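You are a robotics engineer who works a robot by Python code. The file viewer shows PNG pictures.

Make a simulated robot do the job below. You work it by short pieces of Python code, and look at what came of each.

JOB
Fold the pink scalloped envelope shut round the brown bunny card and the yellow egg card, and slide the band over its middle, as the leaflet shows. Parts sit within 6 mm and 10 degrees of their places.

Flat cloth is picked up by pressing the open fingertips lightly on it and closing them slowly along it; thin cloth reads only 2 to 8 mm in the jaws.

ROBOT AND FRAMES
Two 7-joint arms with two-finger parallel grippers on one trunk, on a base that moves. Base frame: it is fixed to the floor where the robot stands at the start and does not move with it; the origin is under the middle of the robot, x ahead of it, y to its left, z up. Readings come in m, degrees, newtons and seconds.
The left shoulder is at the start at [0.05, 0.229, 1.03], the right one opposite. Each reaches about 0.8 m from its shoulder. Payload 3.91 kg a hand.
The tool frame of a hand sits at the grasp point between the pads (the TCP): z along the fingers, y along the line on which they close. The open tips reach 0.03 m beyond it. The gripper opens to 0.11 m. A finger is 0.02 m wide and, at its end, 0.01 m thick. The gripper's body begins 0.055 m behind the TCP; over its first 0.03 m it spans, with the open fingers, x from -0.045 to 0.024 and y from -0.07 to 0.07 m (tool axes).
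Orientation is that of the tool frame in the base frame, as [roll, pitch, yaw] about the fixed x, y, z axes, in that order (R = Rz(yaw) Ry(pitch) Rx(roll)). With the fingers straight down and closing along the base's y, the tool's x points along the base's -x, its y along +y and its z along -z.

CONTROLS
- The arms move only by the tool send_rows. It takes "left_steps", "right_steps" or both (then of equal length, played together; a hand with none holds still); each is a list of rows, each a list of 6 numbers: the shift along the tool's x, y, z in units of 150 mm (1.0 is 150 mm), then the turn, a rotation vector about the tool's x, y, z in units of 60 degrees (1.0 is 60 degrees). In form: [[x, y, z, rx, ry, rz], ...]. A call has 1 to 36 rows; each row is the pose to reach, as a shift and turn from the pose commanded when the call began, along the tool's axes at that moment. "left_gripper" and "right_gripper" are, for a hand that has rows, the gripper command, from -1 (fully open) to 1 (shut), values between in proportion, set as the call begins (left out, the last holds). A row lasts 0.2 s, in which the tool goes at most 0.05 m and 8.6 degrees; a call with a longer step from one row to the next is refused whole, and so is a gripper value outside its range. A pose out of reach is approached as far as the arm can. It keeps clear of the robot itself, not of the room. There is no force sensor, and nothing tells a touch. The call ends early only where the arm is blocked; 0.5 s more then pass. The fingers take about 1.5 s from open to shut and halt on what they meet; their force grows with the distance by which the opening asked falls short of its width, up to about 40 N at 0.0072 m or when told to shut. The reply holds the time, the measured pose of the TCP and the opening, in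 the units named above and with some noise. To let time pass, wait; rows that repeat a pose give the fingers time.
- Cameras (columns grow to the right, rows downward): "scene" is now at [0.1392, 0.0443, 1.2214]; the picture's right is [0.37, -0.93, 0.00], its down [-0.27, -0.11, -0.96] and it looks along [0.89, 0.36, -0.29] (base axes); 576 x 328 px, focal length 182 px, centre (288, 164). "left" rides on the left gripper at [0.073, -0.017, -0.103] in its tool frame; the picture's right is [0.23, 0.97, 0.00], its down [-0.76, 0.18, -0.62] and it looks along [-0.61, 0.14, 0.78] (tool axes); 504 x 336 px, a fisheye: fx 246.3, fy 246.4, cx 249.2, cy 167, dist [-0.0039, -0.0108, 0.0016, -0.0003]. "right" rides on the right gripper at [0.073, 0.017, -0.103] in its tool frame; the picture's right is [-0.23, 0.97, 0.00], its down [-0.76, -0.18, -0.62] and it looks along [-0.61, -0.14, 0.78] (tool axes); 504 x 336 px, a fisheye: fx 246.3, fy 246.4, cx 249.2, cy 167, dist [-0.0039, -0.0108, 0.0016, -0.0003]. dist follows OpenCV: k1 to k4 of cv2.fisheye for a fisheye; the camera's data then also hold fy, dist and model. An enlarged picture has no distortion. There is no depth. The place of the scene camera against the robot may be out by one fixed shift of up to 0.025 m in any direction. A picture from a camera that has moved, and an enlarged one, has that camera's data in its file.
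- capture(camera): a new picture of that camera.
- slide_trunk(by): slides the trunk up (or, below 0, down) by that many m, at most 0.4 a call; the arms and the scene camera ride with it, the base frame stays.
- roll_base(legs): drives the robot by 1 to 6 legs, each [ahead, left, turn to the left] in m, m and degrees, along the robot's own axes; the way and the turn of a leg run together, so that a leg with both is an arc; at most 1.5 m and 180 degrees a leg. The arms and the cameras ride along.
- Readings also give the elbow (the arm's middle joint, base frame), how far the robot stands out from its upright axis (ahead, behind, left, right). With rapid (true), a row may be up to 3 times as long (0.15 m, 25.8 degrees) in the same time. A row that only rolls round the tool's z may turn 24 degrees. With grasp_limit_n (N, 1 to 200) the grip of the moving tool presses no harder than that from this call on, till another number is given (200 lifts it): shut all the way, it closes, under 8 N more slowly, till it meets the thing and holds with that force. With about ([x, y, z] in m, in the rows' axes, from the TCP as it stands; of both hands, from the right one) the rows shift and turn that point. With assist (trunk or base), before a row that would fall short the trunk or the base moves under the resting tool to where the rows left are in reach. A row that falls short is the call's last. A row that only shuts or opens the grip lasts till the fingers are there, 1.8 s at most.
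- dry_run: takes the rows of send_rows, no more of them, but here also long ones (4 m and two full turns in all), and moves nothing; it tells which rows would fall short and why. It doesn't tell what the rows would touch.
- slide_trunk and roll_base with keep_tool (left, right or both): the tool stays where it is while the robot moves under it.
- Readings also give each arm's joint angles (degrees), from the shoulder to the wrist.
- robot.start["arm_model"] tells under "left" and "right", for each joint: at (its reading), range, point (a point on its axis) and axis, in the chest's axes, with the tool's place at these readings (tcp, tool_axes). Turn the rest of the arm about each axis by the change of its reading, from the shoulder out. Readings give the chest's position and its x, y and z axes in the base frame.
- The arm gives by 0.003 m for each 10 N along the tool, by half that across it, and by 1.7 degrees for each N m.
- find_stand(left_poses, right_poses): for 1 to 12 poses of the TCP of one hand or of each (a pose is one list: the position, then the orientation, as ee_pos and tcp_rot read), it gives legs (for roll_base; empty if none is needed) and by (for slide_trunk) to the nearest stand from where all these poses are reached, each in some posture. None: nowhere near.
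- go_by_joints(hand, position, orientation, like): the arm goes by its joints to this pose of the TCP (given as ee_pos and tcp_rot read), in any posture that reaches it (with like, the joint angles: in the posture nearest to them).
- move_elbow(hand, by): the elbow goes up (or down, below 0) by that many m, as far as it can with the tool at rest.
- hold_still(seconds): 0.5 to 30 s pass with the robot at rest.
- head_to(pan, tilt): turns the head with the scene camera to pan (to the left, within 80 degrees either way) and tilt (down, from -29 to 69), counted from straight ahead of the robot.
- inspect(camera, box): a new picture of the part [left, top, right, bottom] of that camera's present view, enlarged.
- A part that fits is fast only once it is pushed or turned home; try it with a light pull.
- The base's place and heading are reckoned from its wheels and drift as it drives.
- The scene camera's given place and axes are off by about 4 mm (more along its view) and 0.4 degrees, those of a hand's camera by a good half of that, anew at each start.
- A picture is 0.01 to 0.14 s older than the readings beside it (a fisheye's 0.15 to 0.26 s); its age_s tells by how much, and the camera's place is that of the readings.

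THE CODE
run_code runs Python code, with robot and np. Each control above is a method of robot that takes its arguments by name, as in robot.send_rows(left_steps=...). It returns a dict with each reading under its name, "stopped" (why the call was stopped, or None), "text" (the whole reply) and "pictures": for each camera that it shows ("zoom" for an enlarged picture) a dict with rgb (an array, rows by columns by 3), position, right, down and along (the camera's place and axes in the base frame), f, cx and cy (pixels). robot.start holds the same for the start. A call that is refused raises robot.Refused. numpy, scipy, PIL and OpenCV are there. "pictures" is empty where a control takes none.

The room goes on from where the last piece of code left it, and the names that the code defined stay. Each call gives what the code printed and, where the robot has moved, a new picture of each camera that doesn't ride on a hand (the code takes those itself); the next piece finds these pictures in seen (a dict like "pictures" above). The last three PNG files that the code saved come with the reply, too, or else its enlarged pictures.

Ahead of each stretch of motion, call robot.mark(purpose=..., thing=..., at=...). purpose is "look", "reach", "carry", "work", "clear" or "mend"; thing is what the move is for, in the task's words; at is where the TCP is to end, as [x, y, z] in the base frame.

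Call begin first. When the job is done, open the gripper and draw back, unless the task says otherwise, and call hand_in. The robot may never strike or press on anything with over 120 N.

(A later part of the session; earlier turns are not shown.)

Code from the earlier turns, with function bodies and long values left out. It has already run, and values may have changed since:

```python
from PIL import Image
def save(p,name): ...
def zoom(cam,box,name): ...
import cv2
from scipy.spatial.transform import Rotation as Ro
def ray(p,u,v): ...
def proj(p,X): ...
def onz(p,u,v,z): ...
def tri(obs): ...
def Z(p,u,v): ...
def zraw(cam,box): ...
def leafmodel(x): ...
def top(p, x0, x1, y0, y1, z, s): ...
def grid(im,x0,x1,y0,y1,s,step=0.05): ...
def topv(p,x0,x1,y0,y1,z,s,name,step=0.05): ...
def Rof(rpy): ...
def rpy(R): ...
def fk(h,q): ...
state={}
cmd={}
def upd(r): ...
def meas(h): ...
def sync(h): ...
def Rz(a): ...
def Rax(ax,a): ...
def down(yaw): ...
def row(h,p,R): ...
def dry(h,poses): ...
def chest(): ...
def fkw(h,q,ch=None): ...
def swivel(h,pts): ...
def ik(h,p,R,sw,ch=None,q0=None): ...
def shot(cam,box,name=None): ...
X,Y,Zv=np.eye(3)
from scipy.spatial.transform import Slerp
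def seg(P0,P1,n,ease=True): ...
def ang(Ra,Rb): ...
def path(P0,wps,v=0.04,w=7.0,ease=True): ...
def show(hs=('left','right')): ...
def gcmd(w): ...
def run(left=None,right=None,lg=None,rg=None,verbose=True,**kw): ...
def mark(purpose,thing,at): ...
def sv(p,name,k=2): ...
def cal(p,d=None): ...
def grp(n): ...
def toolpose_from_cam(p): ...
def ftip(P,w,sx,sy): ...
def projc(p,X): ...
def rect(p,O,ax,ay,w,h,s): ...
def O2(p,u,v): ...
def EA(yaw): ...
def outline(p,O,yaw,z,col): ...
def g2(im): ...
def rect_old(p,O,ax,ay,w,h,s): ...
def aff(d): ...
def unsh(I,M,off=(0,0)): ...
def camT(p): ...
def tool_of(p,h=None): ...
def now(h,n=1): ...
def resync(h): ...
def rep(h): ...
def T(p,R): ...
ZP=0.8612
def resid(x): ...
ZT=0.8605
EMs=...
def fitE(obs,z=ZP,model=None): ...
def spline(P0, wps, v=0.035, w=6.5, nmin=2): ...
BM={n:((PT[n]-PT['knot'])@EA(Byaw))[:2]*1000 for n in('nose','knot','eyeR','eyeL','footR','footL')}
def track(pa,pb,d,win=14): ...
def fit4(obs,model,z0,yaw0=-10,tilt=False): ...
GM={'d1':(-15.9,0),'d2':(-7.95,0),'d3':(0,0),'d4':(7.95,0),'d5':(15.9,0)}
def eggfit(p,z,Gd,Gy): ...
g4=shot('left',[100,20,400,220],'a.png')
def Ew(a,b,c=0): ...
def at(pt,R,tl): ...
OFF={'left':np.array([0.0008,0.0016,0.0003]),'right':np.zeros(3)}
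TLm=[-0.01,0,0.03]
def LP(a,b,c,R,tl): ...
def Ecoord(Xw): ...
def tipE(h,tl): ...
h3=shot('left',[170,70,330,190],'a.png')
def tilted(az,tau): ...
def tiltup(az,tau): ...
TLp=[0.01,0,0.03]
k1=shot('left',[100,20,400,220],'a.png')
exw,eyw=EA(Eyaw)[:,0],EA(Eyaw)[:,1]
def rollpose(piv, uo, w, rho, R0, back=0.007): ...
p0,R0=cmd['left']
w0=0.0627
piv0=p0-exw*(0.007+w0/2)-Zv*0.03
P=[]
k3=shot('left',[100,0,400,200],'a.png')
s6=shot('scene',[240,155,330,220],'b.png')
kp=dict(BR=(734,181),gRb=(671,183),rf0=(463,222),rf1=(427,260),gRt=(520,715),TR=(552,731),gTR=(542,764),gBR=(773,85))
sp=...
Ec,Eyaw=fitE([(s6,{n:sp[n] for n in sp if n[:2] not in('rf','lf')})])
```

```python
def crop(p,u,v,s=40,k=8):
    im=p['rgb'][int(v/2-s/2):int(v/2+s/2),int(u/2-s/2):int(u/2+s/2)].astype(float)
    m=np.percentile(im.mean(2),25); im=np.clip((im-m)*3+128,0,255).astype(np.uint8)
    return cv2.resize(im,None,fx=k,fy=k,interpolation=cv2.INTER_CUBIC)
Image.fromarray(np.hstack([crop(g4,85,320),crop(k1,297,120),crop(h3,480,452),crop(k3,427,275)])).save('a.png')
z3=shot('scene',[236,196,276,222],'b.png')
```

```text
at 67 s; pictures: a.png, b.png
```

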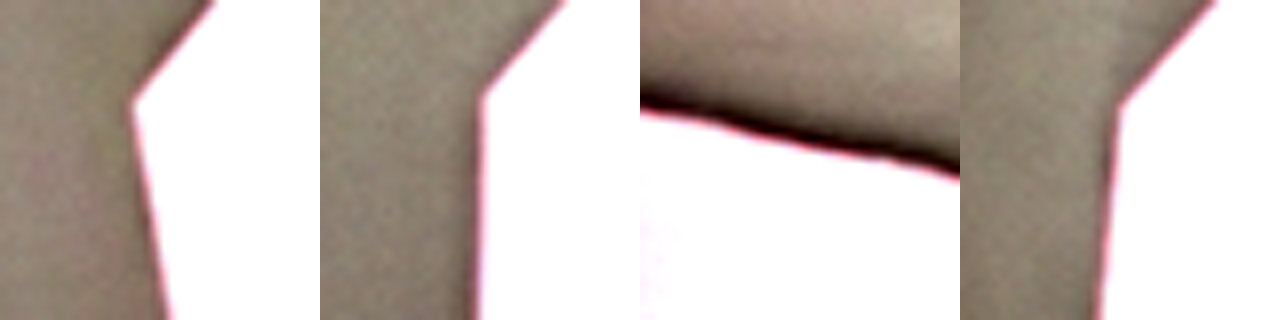

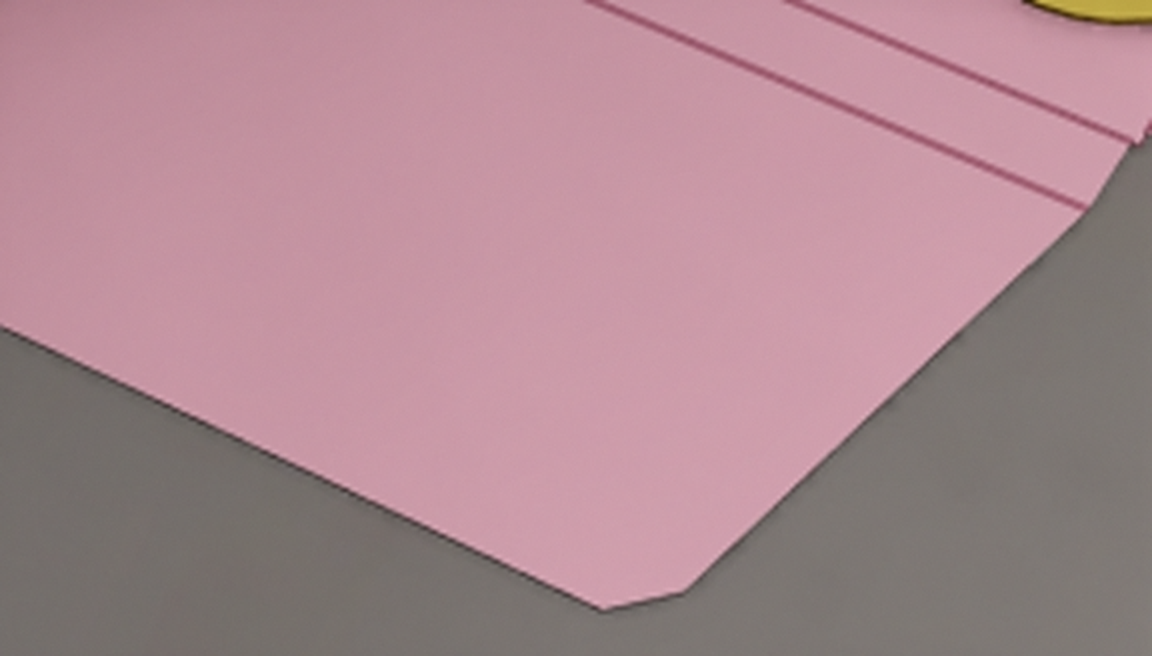

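```python
exw,eyw=EA(Eyaw)[:,0],EA(Eyaw)[:,1]
Gd,Gy=fitE([(s6,dict(d1=(453,343),d2=(468,357),d3=(484,371),d4=(499,386),d5=(516,401)))],ZP+0.001,GM)
Gd2,Gy2=fitE([(k3,dict(d1=(847,473),d2=(819,447),d3=(790,420),d4=(760,392),d5=(729,364)))],ZP+0.001,GM)
Bk,By=fitE([(s6,dict(nose=(320,237),knot=(294,267),eyeR=(351,234),eyeL=(307,217),footR=(299,346),footL=(197,305)))],ZP+0.001,BM)
print(Ecoord(Gd),Gy-Eyaw,Ecoord(Bk),By-Eyaw)
pg=Gd+EA(Gy)@[0,0.015,0]
mark('mend','yellow egg card',np.r_[pg[:2],0.891])
p0,R0=cmd['left']
P=spline(cmd['left'],[(p0+[0,0,0.010],R0),(np.r_[pg[:2],0.906]-OFF['left'],down(Gy)),(np.r_[pg[:2],0.8965]-OFF['left'],down(Gy))],w=6)
P+=[P[-1]]
print(len(P),dry('left',P))
r=run(left=P[:2],verbose=False,grasp_limit_n=200)
r=run(left=P[2:],lg=0.066); rep('left')
g5=shot('left',[100,0,400,200],'a.png')
z1=shot('scene',[283,186,313,208],'b.png')
```

```text
centre [0.8149 0.5592] yaw -42.19 max res mm 0.26
centre [0.8152 0.5602] yaw -42.07 max res mm 0.23
centre [0.8531 0.6304] yaw -19.90 max res mm 0.37
[ 49.121  -29.6818   1.7   ] -21.995428086094304 [-30.8673 -18.3493   1.7   ] 0.2968420055997427
7 every row is in reach
t 68.8 chest [0.3084, 0.4734, 1.2021]
left p [0.8256 0.5475 0.8952] err mm [ 0.4 -0.1 -1. ] rpy [-180.0, 0.0, 137.9] rerr [-0.    0.    0.09] w 0.0665 q [83.9, 28.1, -102.2, 83.7, -93.9, 74.5, -159.4] el [0.6754, 0.7945, 1.1636]
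left cam-pose [0.8242 0.5478 0.8971] err mm [-1.   0.3  0.9] rerr [0.13 0.14 0.05]
at 69 s; pictures: scene, a.png, b.png
```

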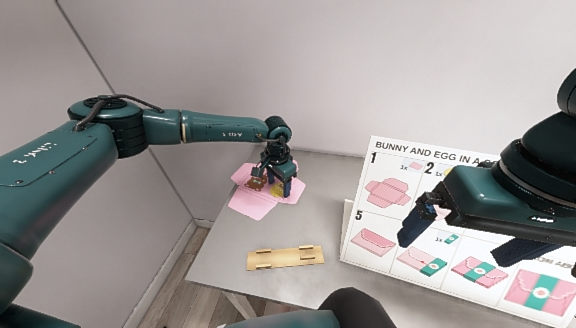

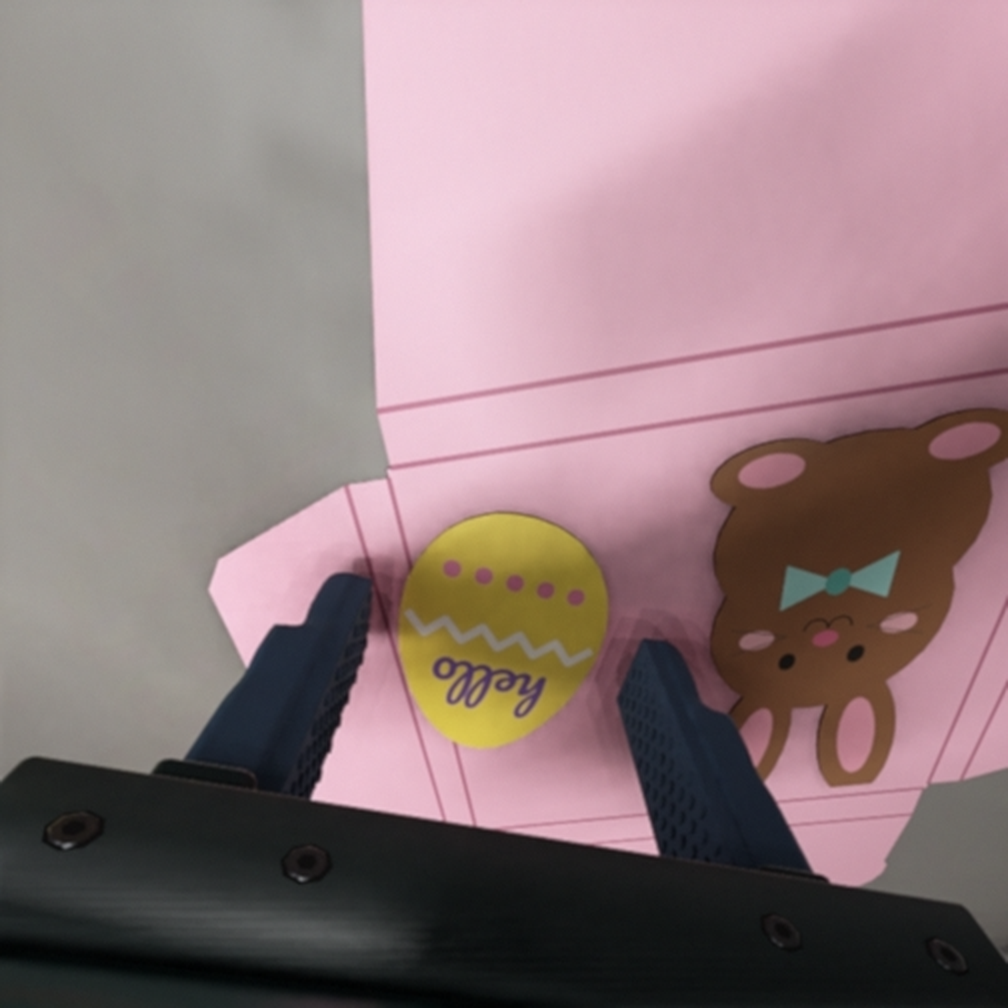

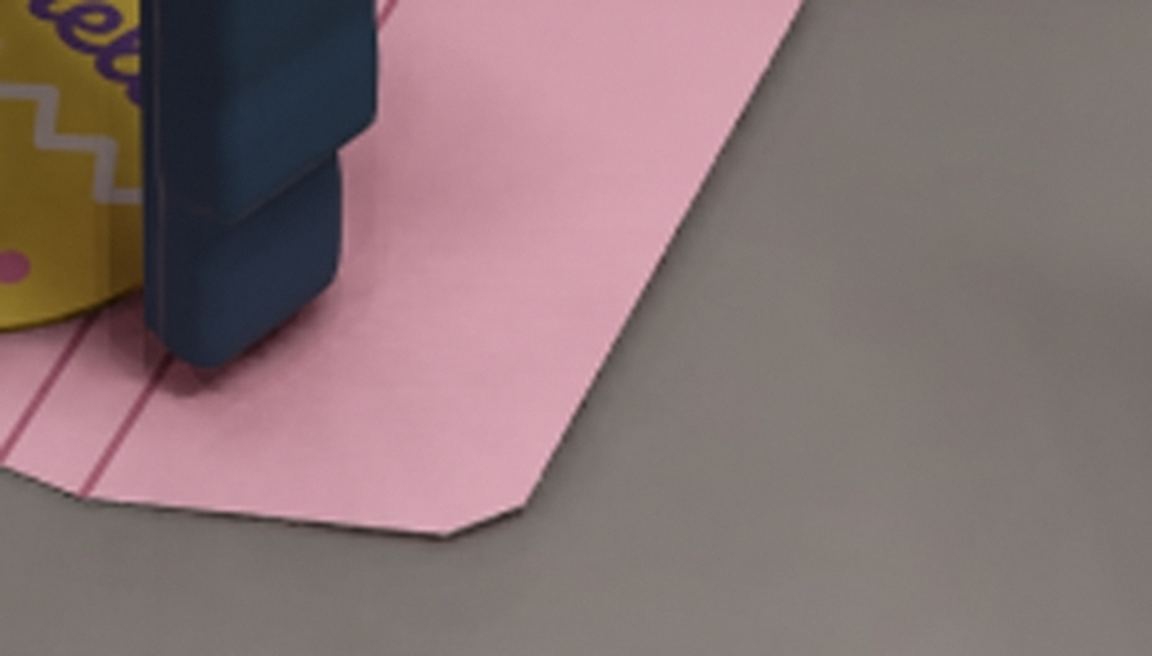

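```python
ep=dict(BR=(388,470),gBR=(377,411),gRb=(346,486),TL=(926,787),gLt=(961,780),gTL=(913,814))
t=fit4([(g5,ep)],EMs,ZP,-20)
E_,y_=fitE([(g5,ep)])
Gd,Gy=fitE([(g5,dict(d1=(576,597),d2=(546,590),d3=(515,583),d4=(484,576),d5=(452,569)))],ZP+0.001,GM)
Bk,By=fitE([(g5,dict(nose=(825,637),knot=(839,581),eyeR=(787,662),eyeL=(855,653),footR=(772,470),footL=(965,440)))],ZP+0.001,BM)
print('dot',(Gd-E_)@EA(y_)*1000,Gy-y_,'knot',(Bk-E_)@EA(y_)*1000,By-y_)
s7=shot('scene',[225,150,321,222],'b.png')
z2=shot('left',[120,70,190,140],'a.png')
```

```text
fit [  0.8581   0.5947   0.8611 -20.841 ] rms px 1.17
centre [0.8581 0.5947] yaw -20.85 max res mm 0.56
centre [0.8125 0.5585] yaw -42.23 max res mm 0.05
centre [0.8508 0.629 ] yaw -20.37 max res mm 0.28
dot [ 50.0251 -29.7473   1.    ] -21.38473452560119 knot [-29.4404 -19.0346   1.    ] 0.47504702421976575
at 69 s; pictures: b.png, a.png
```

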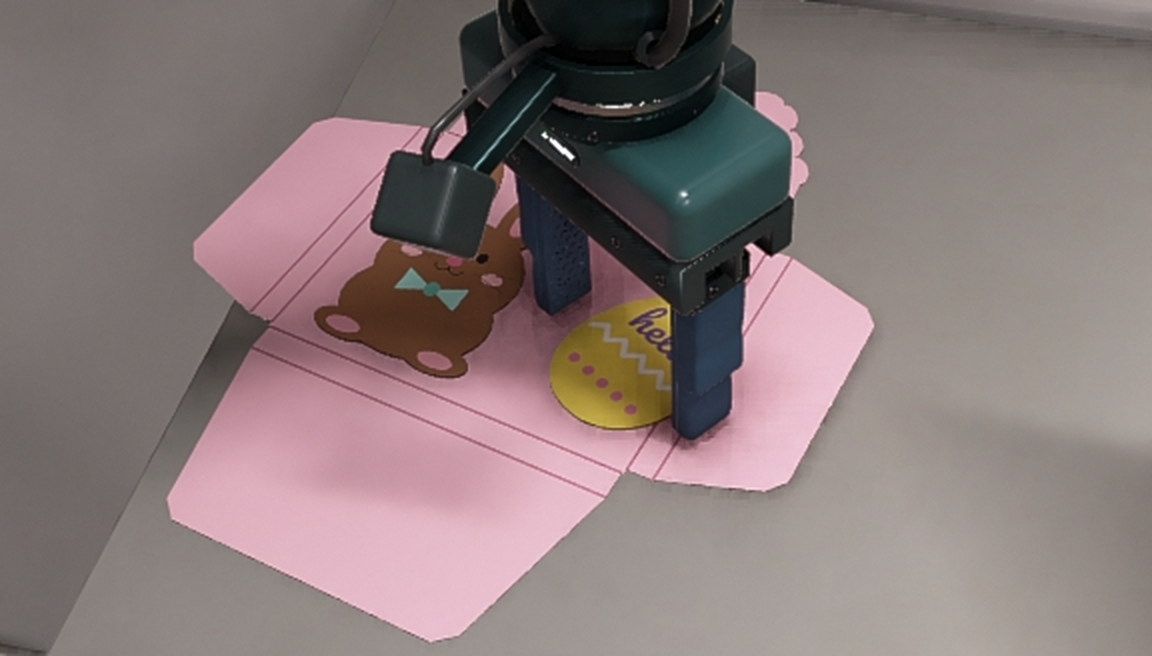

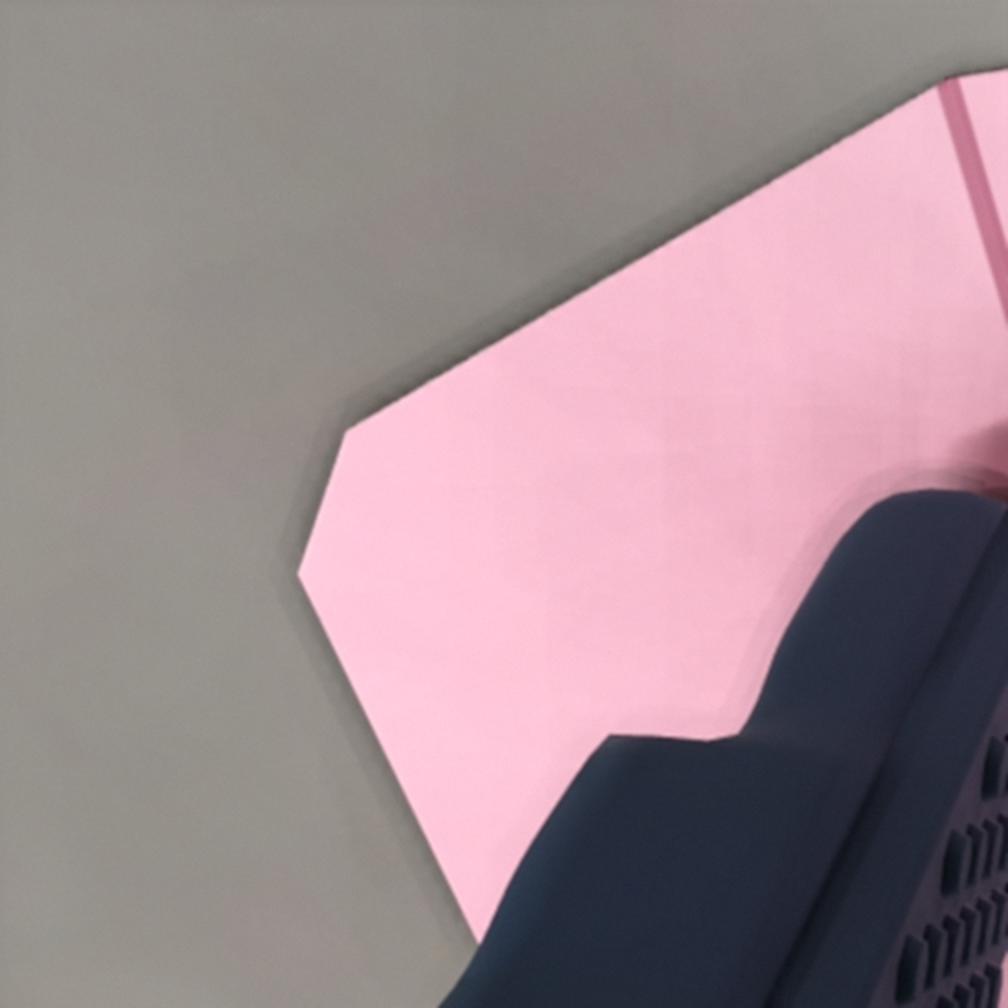

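```python
Pn=tool_of(g5); pg=Gd+EA(Gy)@[0,0.0155,0]
p0,R0=cmd['left']; tg=p0+np.r_[(pg-Pn[0])[:2],0]; tg[2]=0.8897
mark('mend','yellow egg card',tg)
r=run(left=path(cmd['left'],[(tg,down(Gy))],v=0.003),verbose=False); rep('left')
r=run(left=[cmd['left']],lg=0.0,grasp_limit_n=4); 
g6=shot('left',[150,50,350,200])
if abs(state['left_grip_width']-0.0535)<0.003:
    r=run(left=path(cmd['left'],[(tg+[0,0,0.005],down(Gy))],v=0.002)); rep('left')
g7=shot('left',[150,50,350,200],'a.png')
z1=shot('scene',[265,175,313,208],'b.png')
```

```text
left cam-pose [0.8253 0.5487 0.8914] err mm [0.3 0.9 1.7] rerr [0.05 0.12 0.23]
t 71.5 chest [0.308, 0.4734, 1.2022]
left p [0.8263 0.5471 0.8899] err mm [ 1.3 -0.7  0.2] rpy [-179.9, 0.2, 137.7] rerr [-0.21 -0.08 -0.07] w 0.0538 q [83.3, 27.9, -102.3, 83.3, -94.3, 73.8, -159.8] el [0.6758, 0.7924, 1.1694]
t 72.6 chest [0.3084, 0.4735, 1.2021]
left p [0.8235 0.5491 0.8945] err mm [-1.5  1.3 -0.2] rpy [-179.9, 0.2, 137.7] rerr [-0.21 -0.08 -0.07] w 0.0539 q [83.7, 28.3, -102.2, 84.0, -94.2, 74.2, -159.6] el [0.6756, 0.797, 1.1668]
left cam-pose [0.8242 0.5483 0.8951] err mm [-0.8  0.4  0.4] rerr [-0.04  0.01 -0.2 ]
at 73 s; pictures: scene, a.png, b.png
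```

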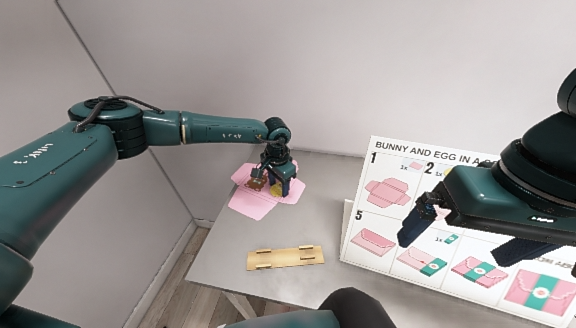

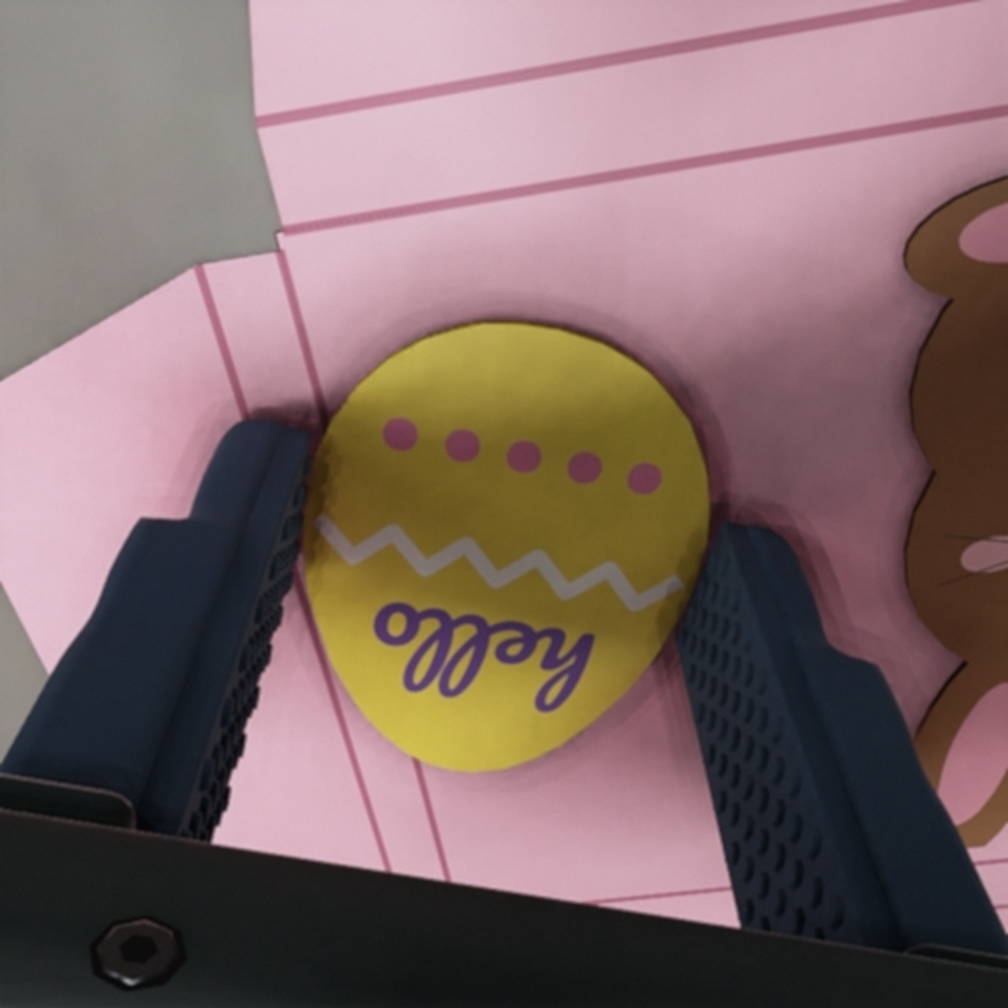

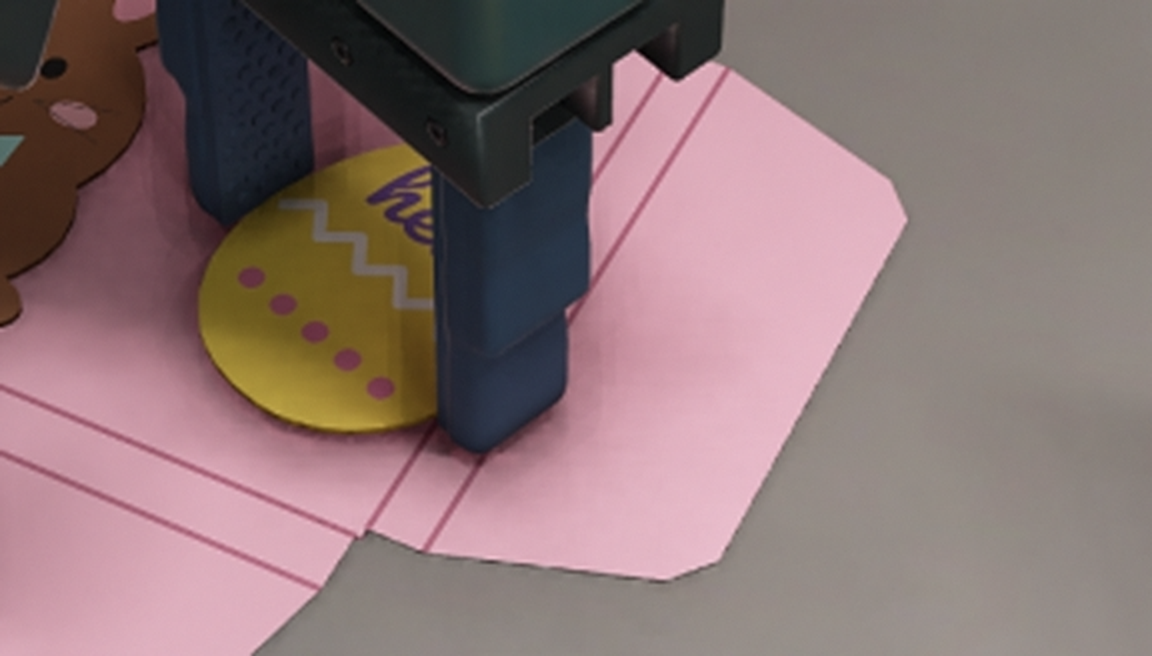

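```python
Pn=tool_of(g7)
Gd,Gy=fitE([(g7,dict(d1=(644,478),d2=(585,467),d3=(524,457),d4=(462,446),d5=(400,434)))],Pn[0][2]-0.029,GM)
ep=dict(BR=(279,235),gBR=(257,123),gRb=(197,267))
E_,y_=fitE([(g7,ep)])
print('dot',(Gd-E_)@EA(y_)*1000,Gy-y_)
Ec=np.array([0.8587,0.595,ZP]); Eyaw=-20.5; exw,eyw=EA(Eyaw)[:,0],EA(Eyaw)[:,1]
kt=Pn[1].T@(Gd-Pn[0]); dyaw=Gy-((rpy(Pn[1])[2]+360)%360-180); print(kt,dyaw)
Rp=down(Eyaw-dyaw); pp=Ew(37,-18.5)-Rp@kt-[0.0002,0.0008,0]; pp[2]=0.8945
mark('mend','yellow egg card',pp)
P=path(cmd['left'],[(pp+[0,0,0.0015],Rp)],v=0.008,w=6)+[(pp,Rp)]*2
r=run(left=P); rep('left')
g8=shot('left',[100,0,400,200],'a.png')
```

```text
centre [0.8133 0.5578] yaw -39.97 max res mm 0.19
centre [0.8576 0.5954] yaw -19.55 max res mm 0.42
dot [ 50.235  -29.1493   4.9441] -20.424114357285912
[ 0.0145 -0.0003  0.029 ] 2.4584907930698705
t 74.1 chest [0.3084, 0.4734, 1.2021]
left p [0.8414 0.5598 0.8939] err mm [-0.3 -0.8 -0.6] rpy [-180.0, 0.0, 157.2] rerr [-0.    0.    0.16] w 0.0539 q [83.2, 28.6, -101.2, 80.0, -93.6, 74.7, -144.2] el [0.6744, 0.7987, 1.1646]
left cam-pose [0.8438 0.5624 0.896 ] err mm [2.1 1.8 1.5] rerr [ 0.03 -0.02 -0.  ]
at 74 s; pictures: scene, a.png
```

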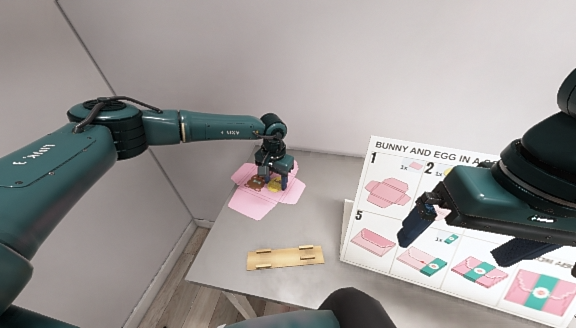

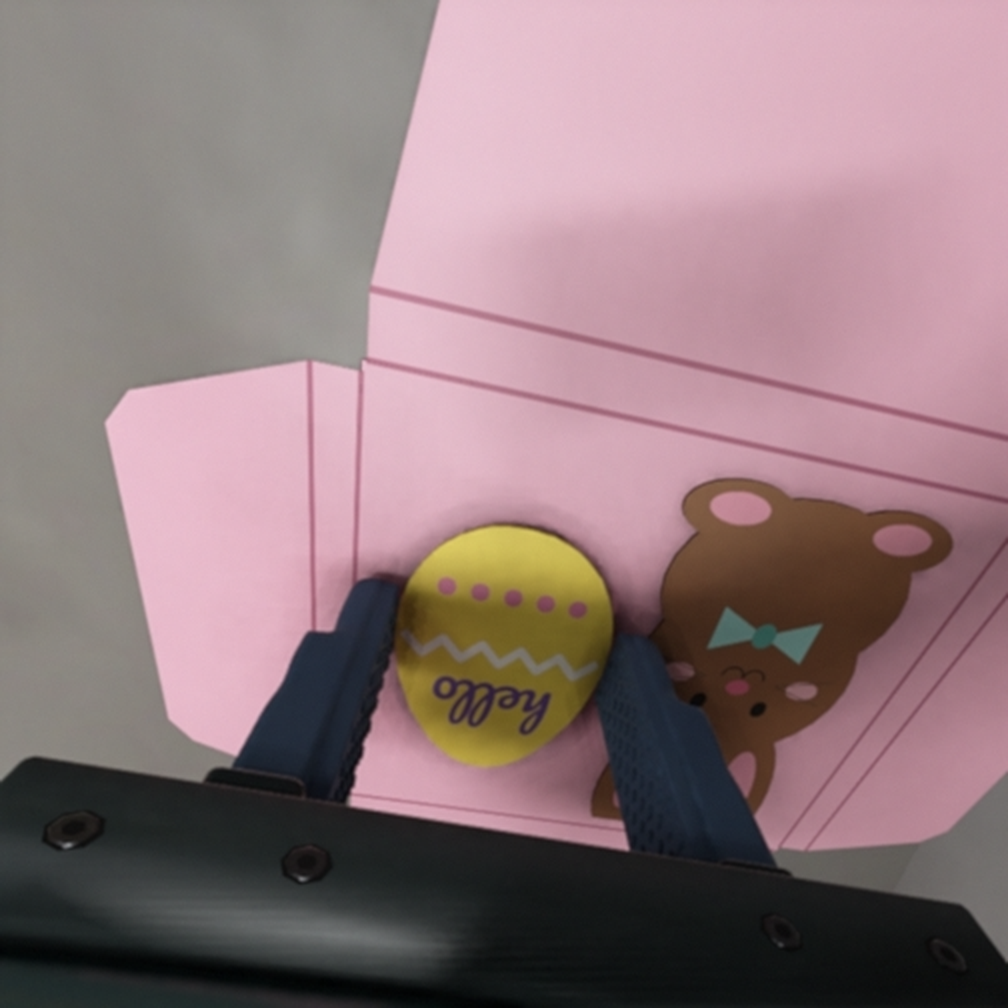

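```python
ep=dict(BR=(364,360),gBR=(370,289),gRb=(309,361),rf0=(128,390),rf1=(105,423),rf2=(168,719),gLt=(806,849),TL=(779,849))
t=fit4([(g8,ep)],EMs,ZP,-20)
Pn=tool_of(g8); E_,y_=t[:3],t[3]
Gd,Gy=fitE([(g8,dict(d1=(578,610),d2=(546,604),d3=(513,598),d4=(480,592),d5=(447,586)))],Pn[0][2]-0.029,GM)
Bk,By=fitE([(g8,dict(nose=(737,687),knot=(764,636),eyeL=(758,709),footR=(741,508),footL=(902,540)))],t[2]+0.001,BM)
ge=(Gd-E_)@EA(y_)*1000
print('dot',ge,Gy-y_,'knot',(Bk-E_)@EA(y_)*1000,By-y_)
p0,R0=cmd['left']
tg=p0+EA(Eyaw)@np.r_[np.clip((np.array([37,-18.5])-ge[:2])/1000,-0.003,0.003),0]; tg[2]=0.8927
r=run(left=path(cmd['left'],[(tg,Rz(y_-Gy)@R0)],v=0.003),verbose=False)
mark('clear','yellow egg card',tg+[0,0,0.03])
r=run(left=[cmd['left']],lg=0.059); rep('left')
g9=shot('left',[100,0,400,200],'a.png')
```

```text
fit [  0.8604   0.5959   0.8626 -20.3372] rms px 1.43
centre [0.8305 0.5679] yaw -20.81 max res mm 0.28
centre [0.8535 0.6303] yaw -19.98 max res mm 0.17
dot [ 36.6409 -18.2913   4.4154] -0.4719214808372634 knot [-29.933  -18.3838   1.    ] 0.35493220985606655
t 75.7 chest [0.3084, 0.4734, 1.2021]
left p [0.841  0.5611 0.8919] err mm [-0.4  0.7 -0.8] rpy [179.9, 0.1, 157.6] rerr [ 0.05 -0.13  0.09] w 0.0591 q [83.0, 28.6, -101.3, 80.1, -93.7, 74.5, -143.6] el [0.6724, 0.7988, 1.1631]
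left cam-pose [0.8423 0.5608 0.8926] err mm [ 0.9  0.5 -0.1] rerr [0.03 0.01 0.07]
at 76 s; pictures: scene, a.png
```

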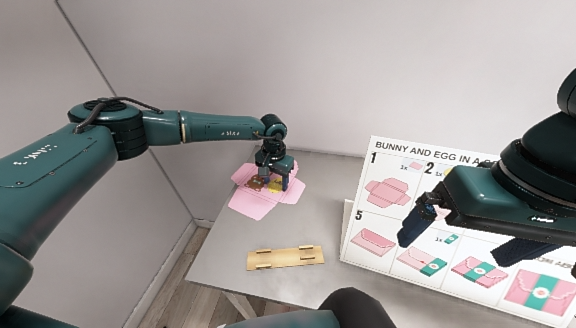

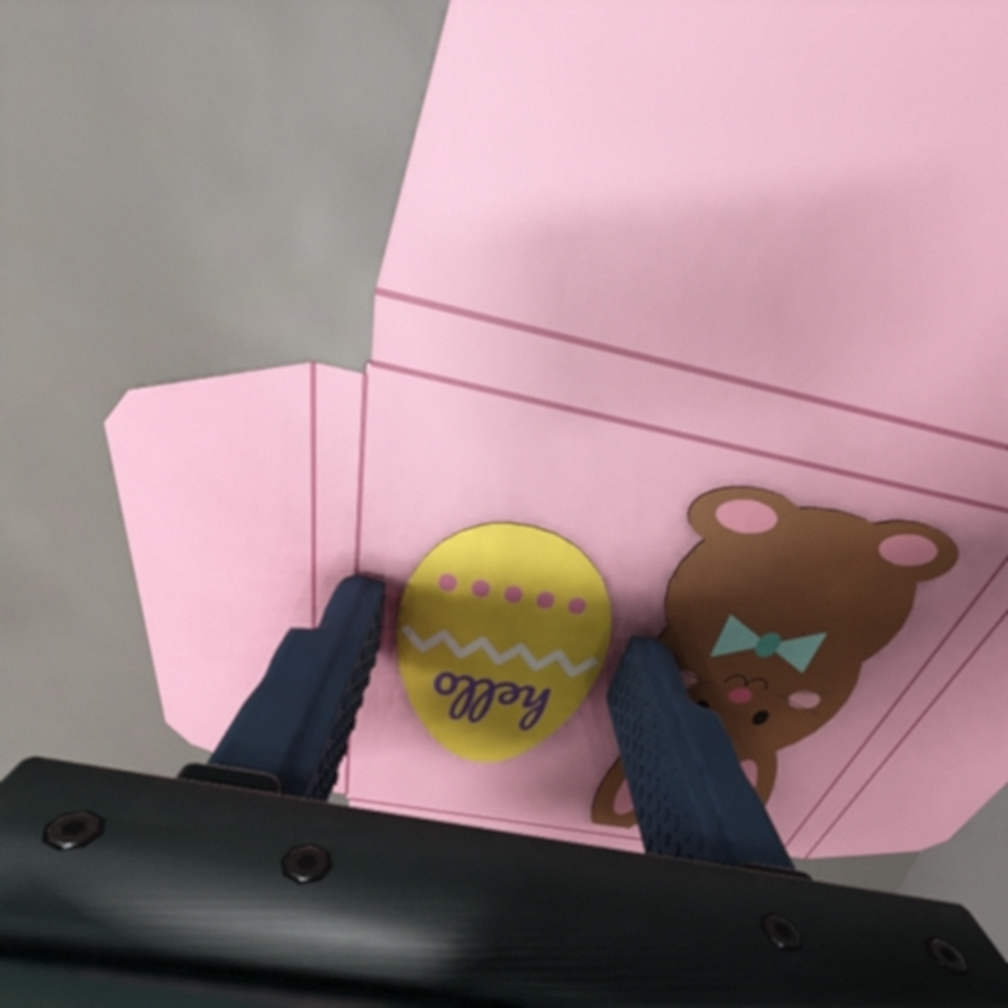

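```python
ep=dict(BR=(369,363),gBR=(375,291),gRb=(313,363),rf0=(128,390),rf1=(104,424),rf2=(165,721),gLt=(806,858))
E_,y_=fitE([(g9,ep)])
Gd,Gy=fitE([(g9,dict(d1=(577,606),d2=(545,600),d3=(513,594),d4=(481,588),d5=(448,582)))],ZP+0.001,GM)
print('dot',(Gd-E_)@EA(y_)*1000,Gy-y_)
Ec=np.array([0.859,0.595,ZP]); Eyaw=-20.4; exw,eyw=EA(Eyaw)[:,0],EA(Eyaw)[:,1]
OFF['left']=np.array([0.0004,0.0006,0.0003])
Rl=Rax(eyw,-2)@down(Eyaw+90)
p0,R0=cmd['left']
mark('reach','right side flap of the envelope',LP(114,0,0,Rl,TLm)[0])
P=spline(cmd['left'],[(p0+[0,0,0.010],R0),(Ew(70,0,55),down(Eyaw+45)),LP(110,0,14,Rl,TLm),LP(114,0,5,Rl,TLm)],w=7)
P+=[P[-1]]
print(len(P),dry('left',P))
r=run(left=P[:2],verbose=False,grasp_limit_n=200)
r=run(left=P[2:],lg=0.108); rep('left')
h4=shot('left',[100,20,400,220],'a.png')
s8=shot('scene',[240,155,330,220],'b.png')
```

```text
centre [0.8597 0.5946] yaw -20.55 max res mm 0.73
centre [0.8285 0.5663] yaw -20.41 max res mm 0.15
dot [ 37.4971 -19.2941   1.    ] 0.1454429122862031
17 every row is in reach
t 79.9 chest [0.3089, 0.4738, 1.2029]
left p [0.815  0.4782 0.8954] err mm [-0.7 -1.  -0.1] rpy [-179.9, -1.7, -110.6] rerr [ 0.25 -0.2  -0.2 ] w 0.1076 q [81.4, 18.7, -99.1, 78.6, -94.7, 75.6, -43.6] el [0.6863, 0.7446, 1.155]
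left cam-pose [0.8144 0.4798 0.8949] err mm [-1.3  0.6 -0.6] rerr [ 0.06 -0.11 -0.19]
at 80 s; pictures: scene, a.png, b.png
```

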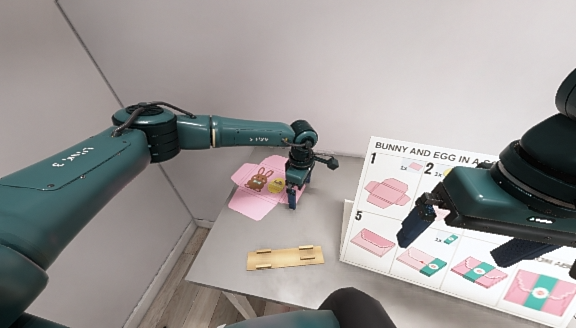

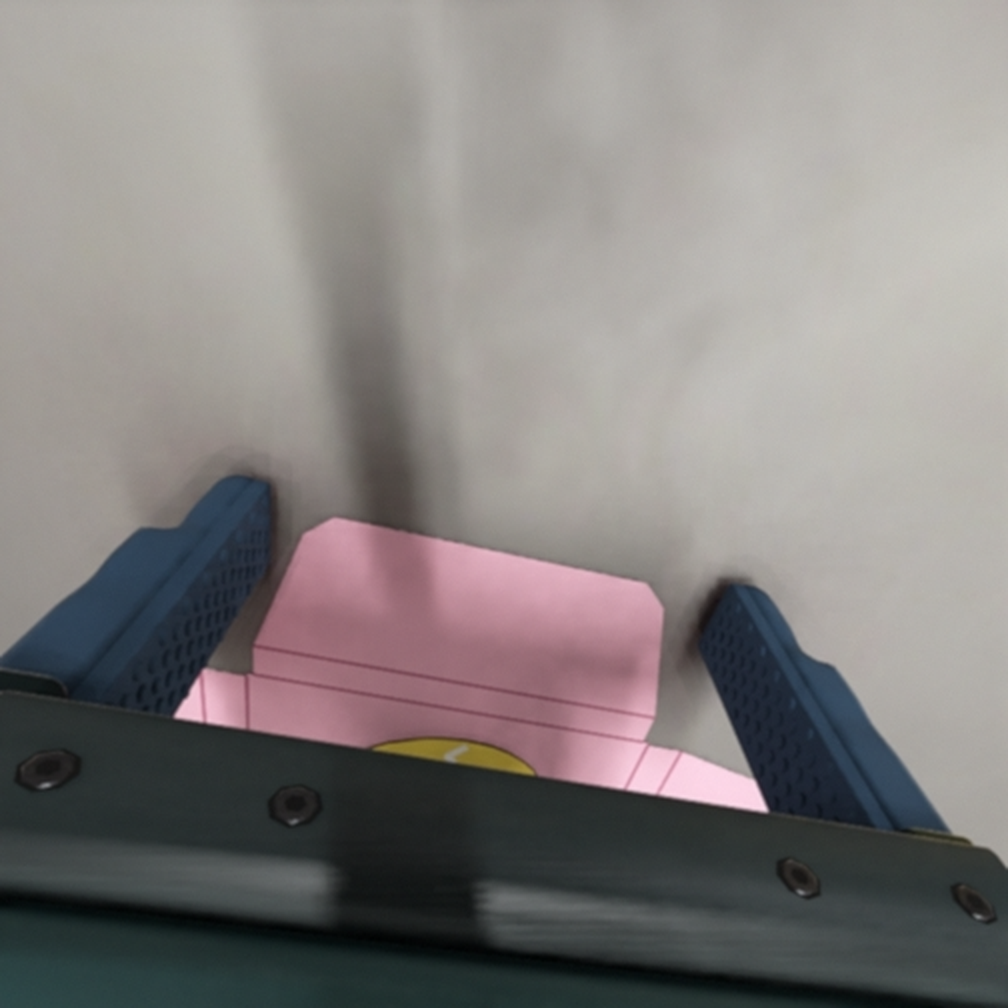

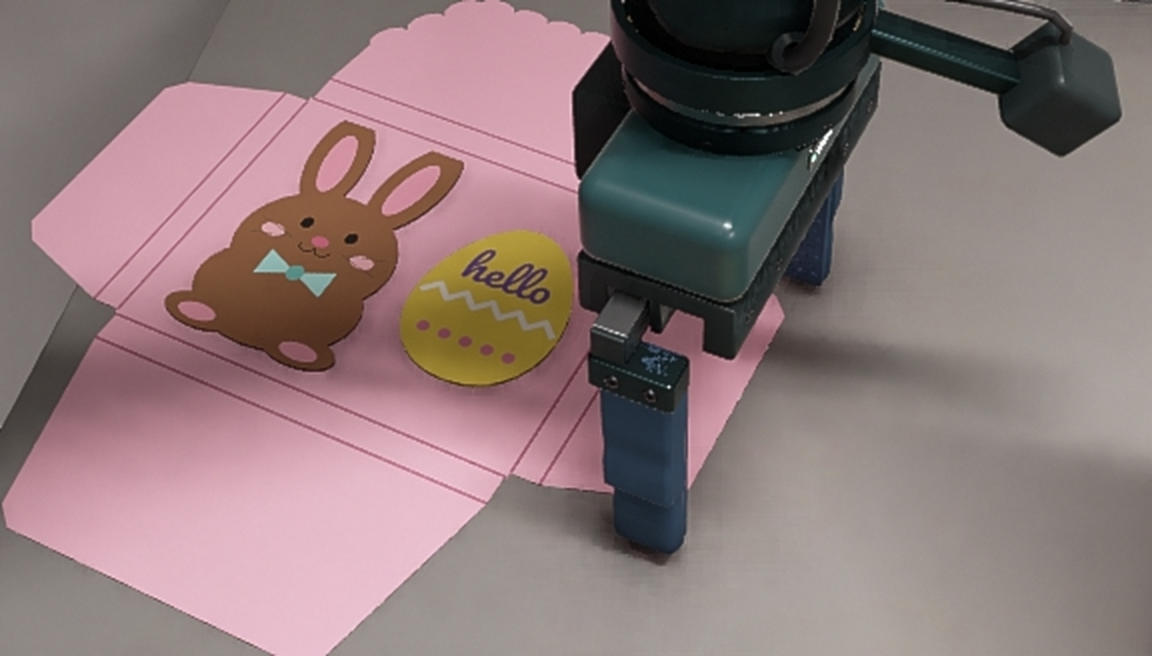

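```python
hp=dict(rf2=(333,517),rf3=(303,534),rf1=(647,583),rf0=(663,607),gRt=(254,646),gRb=(654,716),TR=(249,674),BR=(646,742),gBR=(681,752))
E_,y_=fitE([(h4,hp)]); Pn=tool_of(h4)
te=(Pn[0]+Pn[1]@TLm-E_)@EA(y_)*1000; print('leading edge in E',te,'yaw diff',rpy(Pn[1])[2]+180-90-y_)
p0,R0=cmd['left']
tg=p0+exw*(0.115-te[0]/1000)*0.7-eyw*te[1]/1000; tg[2]=0.8886
mark('work','right side flap of the envelope',tg)
r=run(left=path(cmd['left'],[(tg,R0)],v=0.003),verbose=False); rep('left')
r=run(left=[cmd['left']],lg=0.091,grasp_limit_n=5)
h5=shot('left',[100,20,400,220],'a.png')
s9=shot('scene',[240,155,330,220],'b.png')
```

```text
centre [0.8587 0.5929] yaw -20.39 max res mm 0.44
leading edge in E [112.4551  -1.9559   3.403 ] yaw diff -0.1965513413924107
left cam-pose [0.8169 0.4785 0.8905] err mm [-0.1  1.7  1.9] rerr [ 0.24 -0.17 -0.29]
t 82.9 chest [0.3084, 0.4738, 1.2029]
left p [0.8173 0.477  0.8903] err mm [0.3 0.2 1.7] rpy [180.0, -1.8, -110.6] rerr [ 0.19 -0.07 -0.2 ] w 0.0923 q [80.8, 18.1, -99.0, 77.2, -94.7, 75.2, -44.3] el [0.6872, 0.7413, 1.1532]
at 83 s; pictures: scene, a.png, b.png
```

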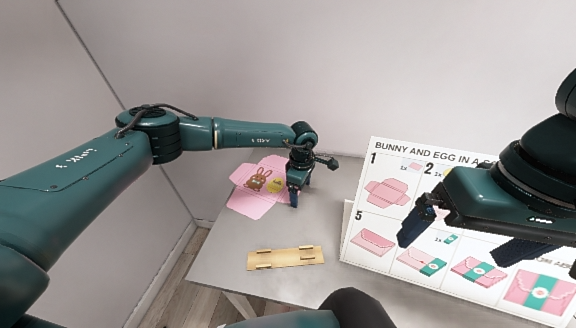

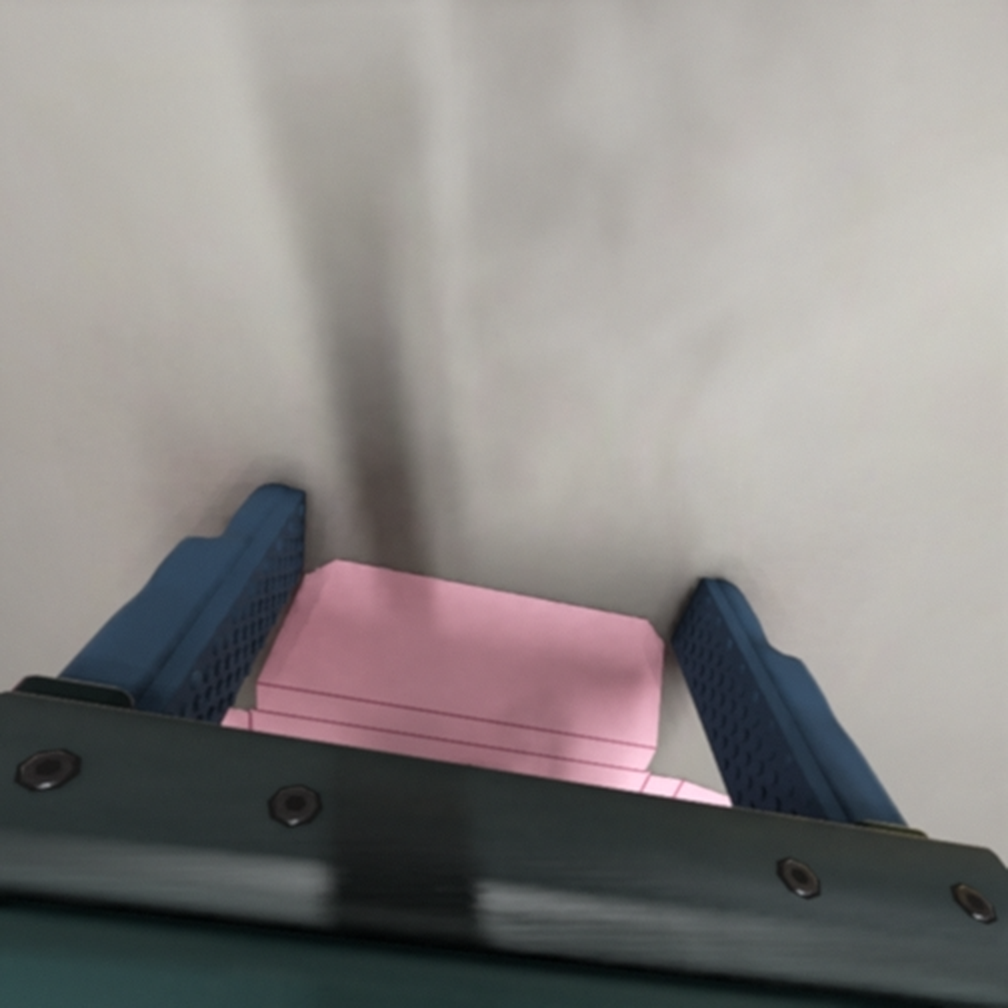

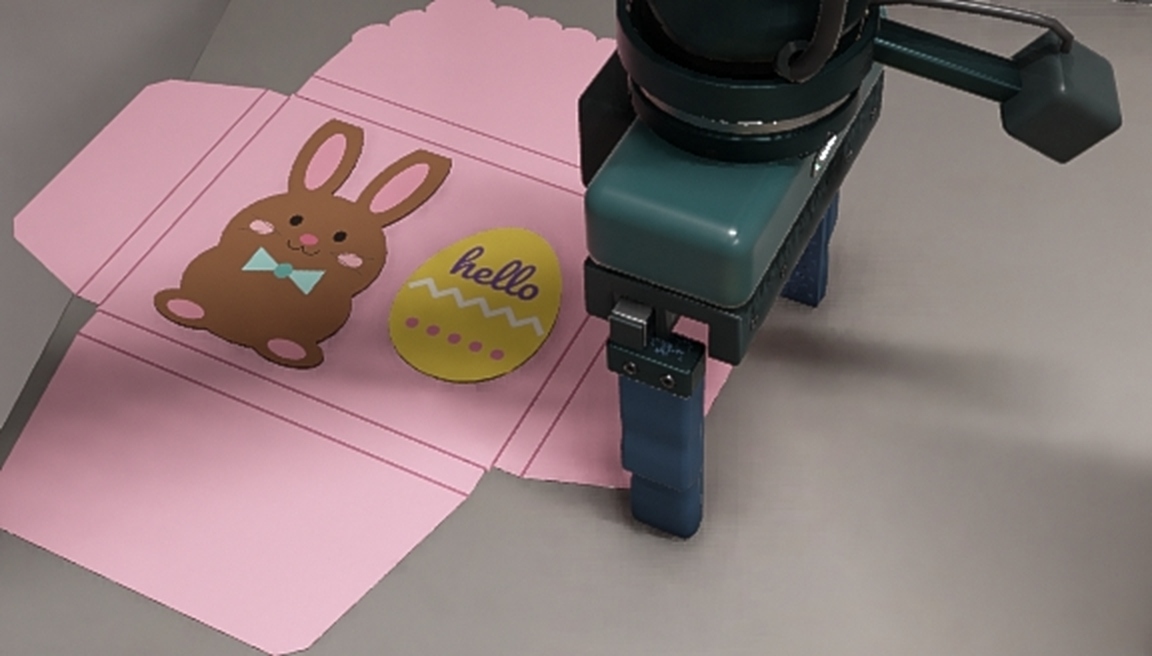

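```python
Ec,Eyaw=fitE([(s9,dict(BR=(489,468),BL=(98,307),TL=(293,95),gBR=(468,495),gBL=(77,334),gTL=(314,76),gRb=(523,476),gLt=(266,89),gLb=(76,296),bf1=(275,654),bf0=(306,649)))])
Gd,Gy=fitE([(s9,dict(d1=(411,322),d2=(432,330),d3=(454,338),d4=(475,346),d5=(497,354)))],ZP+0.001,GM)
Bk,By=fitE([(s9,dict(nose=(309,239),knot=(283,270),eyeR=(339,236),eyeL=(296,220),footR=(287,349),footL=(185,308)))],ZP+0.001,BM)
print(Ecoord(Gd),Gy-Eyaw,Ecoord(Bk),By-Eyaw)
ed=[onz(*O2(s9,227,0),ZT),onz(*O2(s9,0,430),ZT)]; print(ed)
def edgeY(x): return ed[0][1]+(x-ed[0][0])*(ed[1][1]-ed[0][1])/(ed[1][0]-ed[0][0])
print(edgeY(0.85),np.degrees(np.arctan2(*(ed[0]-ed[1])[[1,0]])))
print('tip',tipE('left',TLm))
ch=chest()
for cx in (0.84,0.86):
  for nm,Rp in [('cam to robot',Rax(Rz(-4.6)@X,-90)@down(-4.6)),('cam away',Rax(Rz(-4.6)@X,-90)@down(175.4))]:
    for dy in(0,20):
      for yy in (0.755,0.92):
        for sw in(0,):
            print(cx,nm,dy,yy,[np.round(q).astype(int).tolist() for q in ik('left',np.array([cx,yy,0.861]),Rz(dy)@Rp,sw,ch) if q[5]>0])
```

```text
centre [0.8609 0.6023] yaw -19.96 max res mm 0.78
centre [0.8294 0.5716] yaw -19.19 max res mm 0.25
centre [0.8533 0.6347] yaw -19.73 max res mm 0.32
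[ 39.6064 -19.1136   1.7   ] 0.7688700654878708 [-27.8231 -18.2151   1.7   ] 0.226137055938608
[array([0.9967, 0.692 , 0.8605]), array([0.7784, 0.7084, 0.8605])]
0.7030375818736565 -4.300552946542101
tip [123.959    0.7753  -0.0938]
0.84 cam to robot 0 0.755 []
0.84 cam to robot 0 0.92 []
0.84 cam to robot 20 0.755 [[36, 47, -59, 42, -9, 81, 147]]
0.84 cam to robot 20 0.92 []
0.84 cam away 0 0.755 []
0.84 cam away 0 0.92 []
0.84 cam away 20 0.755 [[36, 47, -59, 42, -9, 81, -33]]
0.84 cam away 20 0.92 []
0.86 cam to robot 0 0.755 []
0.86 cam to robot 0 0.92 []
0.86 cam to robot 20 0.755 [[42, 42, -63, 31, -8, 86, 147]]
0.86 cam to robot 20 0.92 []
0.86 cam away 0 0.755 []
0.86 cam away 0 0.92 []
0.86 cam away 20 0.755 [[42, 42, -63, 31, -8, 86, -33]]
0.86 cam away 20 0.92 []
at 83 s; pictures: none, as the robot has not moved
```

```python
exw,eyw=EA(Eyaw)[:,0],EA(Eyaw)[:,1]
Rt=tiltup(-62,68); print(Rt[:,2],Rt[:,0])
p0,R0=cmd['left']
sl=Slerp([0,1],Ro.from_matrix([R0,Rt]))
W1=[(p0+[0,0,0.012],R0),(Ew(50,-5,75),sl(0.25).as_matrix()),(Ew(-90,-30,75),sl(0.7).as_matrix()),LP(-146,-30,15,sl(0.95).as_matrix(),TLp),LP(-142,-26,-9,Rt,TLp),LP(-116,-22,-9,Rt,TLp)]
P=spline(cmd['left'],W1,w=7)
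print(len(P),dry('left',P))
for a in W1[1:]:
    q,c=ik('left',a[0],a[1],0,q0=np.array(state['left_joint angles'])); print(np.round(q),round(c,4),fkw('left',q)[2][[3,5]].ravel())
```

```text
[ 0.4353 -0.8187 -0.3746] [ 0.1759 -0.3308  0.9272]
15 every row is in reach
[ 80.  40. -91.  89. -88.  66. -47.] 0.0 [0.6473 0.8517 1.1579 0.8315 0.6179 1.1153]
[ 60.  63. -75.  85. -57.  47. -74.] 0.0 [0.5477 0.9487 1.1298 0.8162 0.8323 1.0604]
[  37.   61.  -56.   67.  -31.   51. -101.] 0.0 [0.5161 0.9475 1.0786 0.7918 0.9315 0.9595]
[  34.   58.  -56.   62.  -26.   51. -106.] 0.0 [0.5192 0.9361 1.0607 0.7871 0.9275 0.9243]
[  34.   58.  -57.   68.  -26.   46. -105.] 0.0 [0.5163 0.9376 1.0606 0.7819 0.9017 0.9243]
at 83 s; pictures: scene
```

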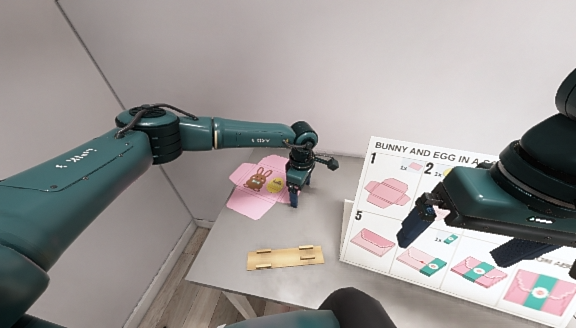

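```python
mark('reach','left side flap of the envelope',W1[-1][0])
r=run(left=path(cmd['left'],[(p0+[0,0,0.010],R0)],v=0.005),verbose=False)
s10=shot('scene',[260,170,320,215],'b.png'); h6=shot('left',[100,20,400,220],'a.png')
print(state['left_grip_width'])
```

```text
0.0906
at 84 s; pictures: scene, b.png, a.png
```

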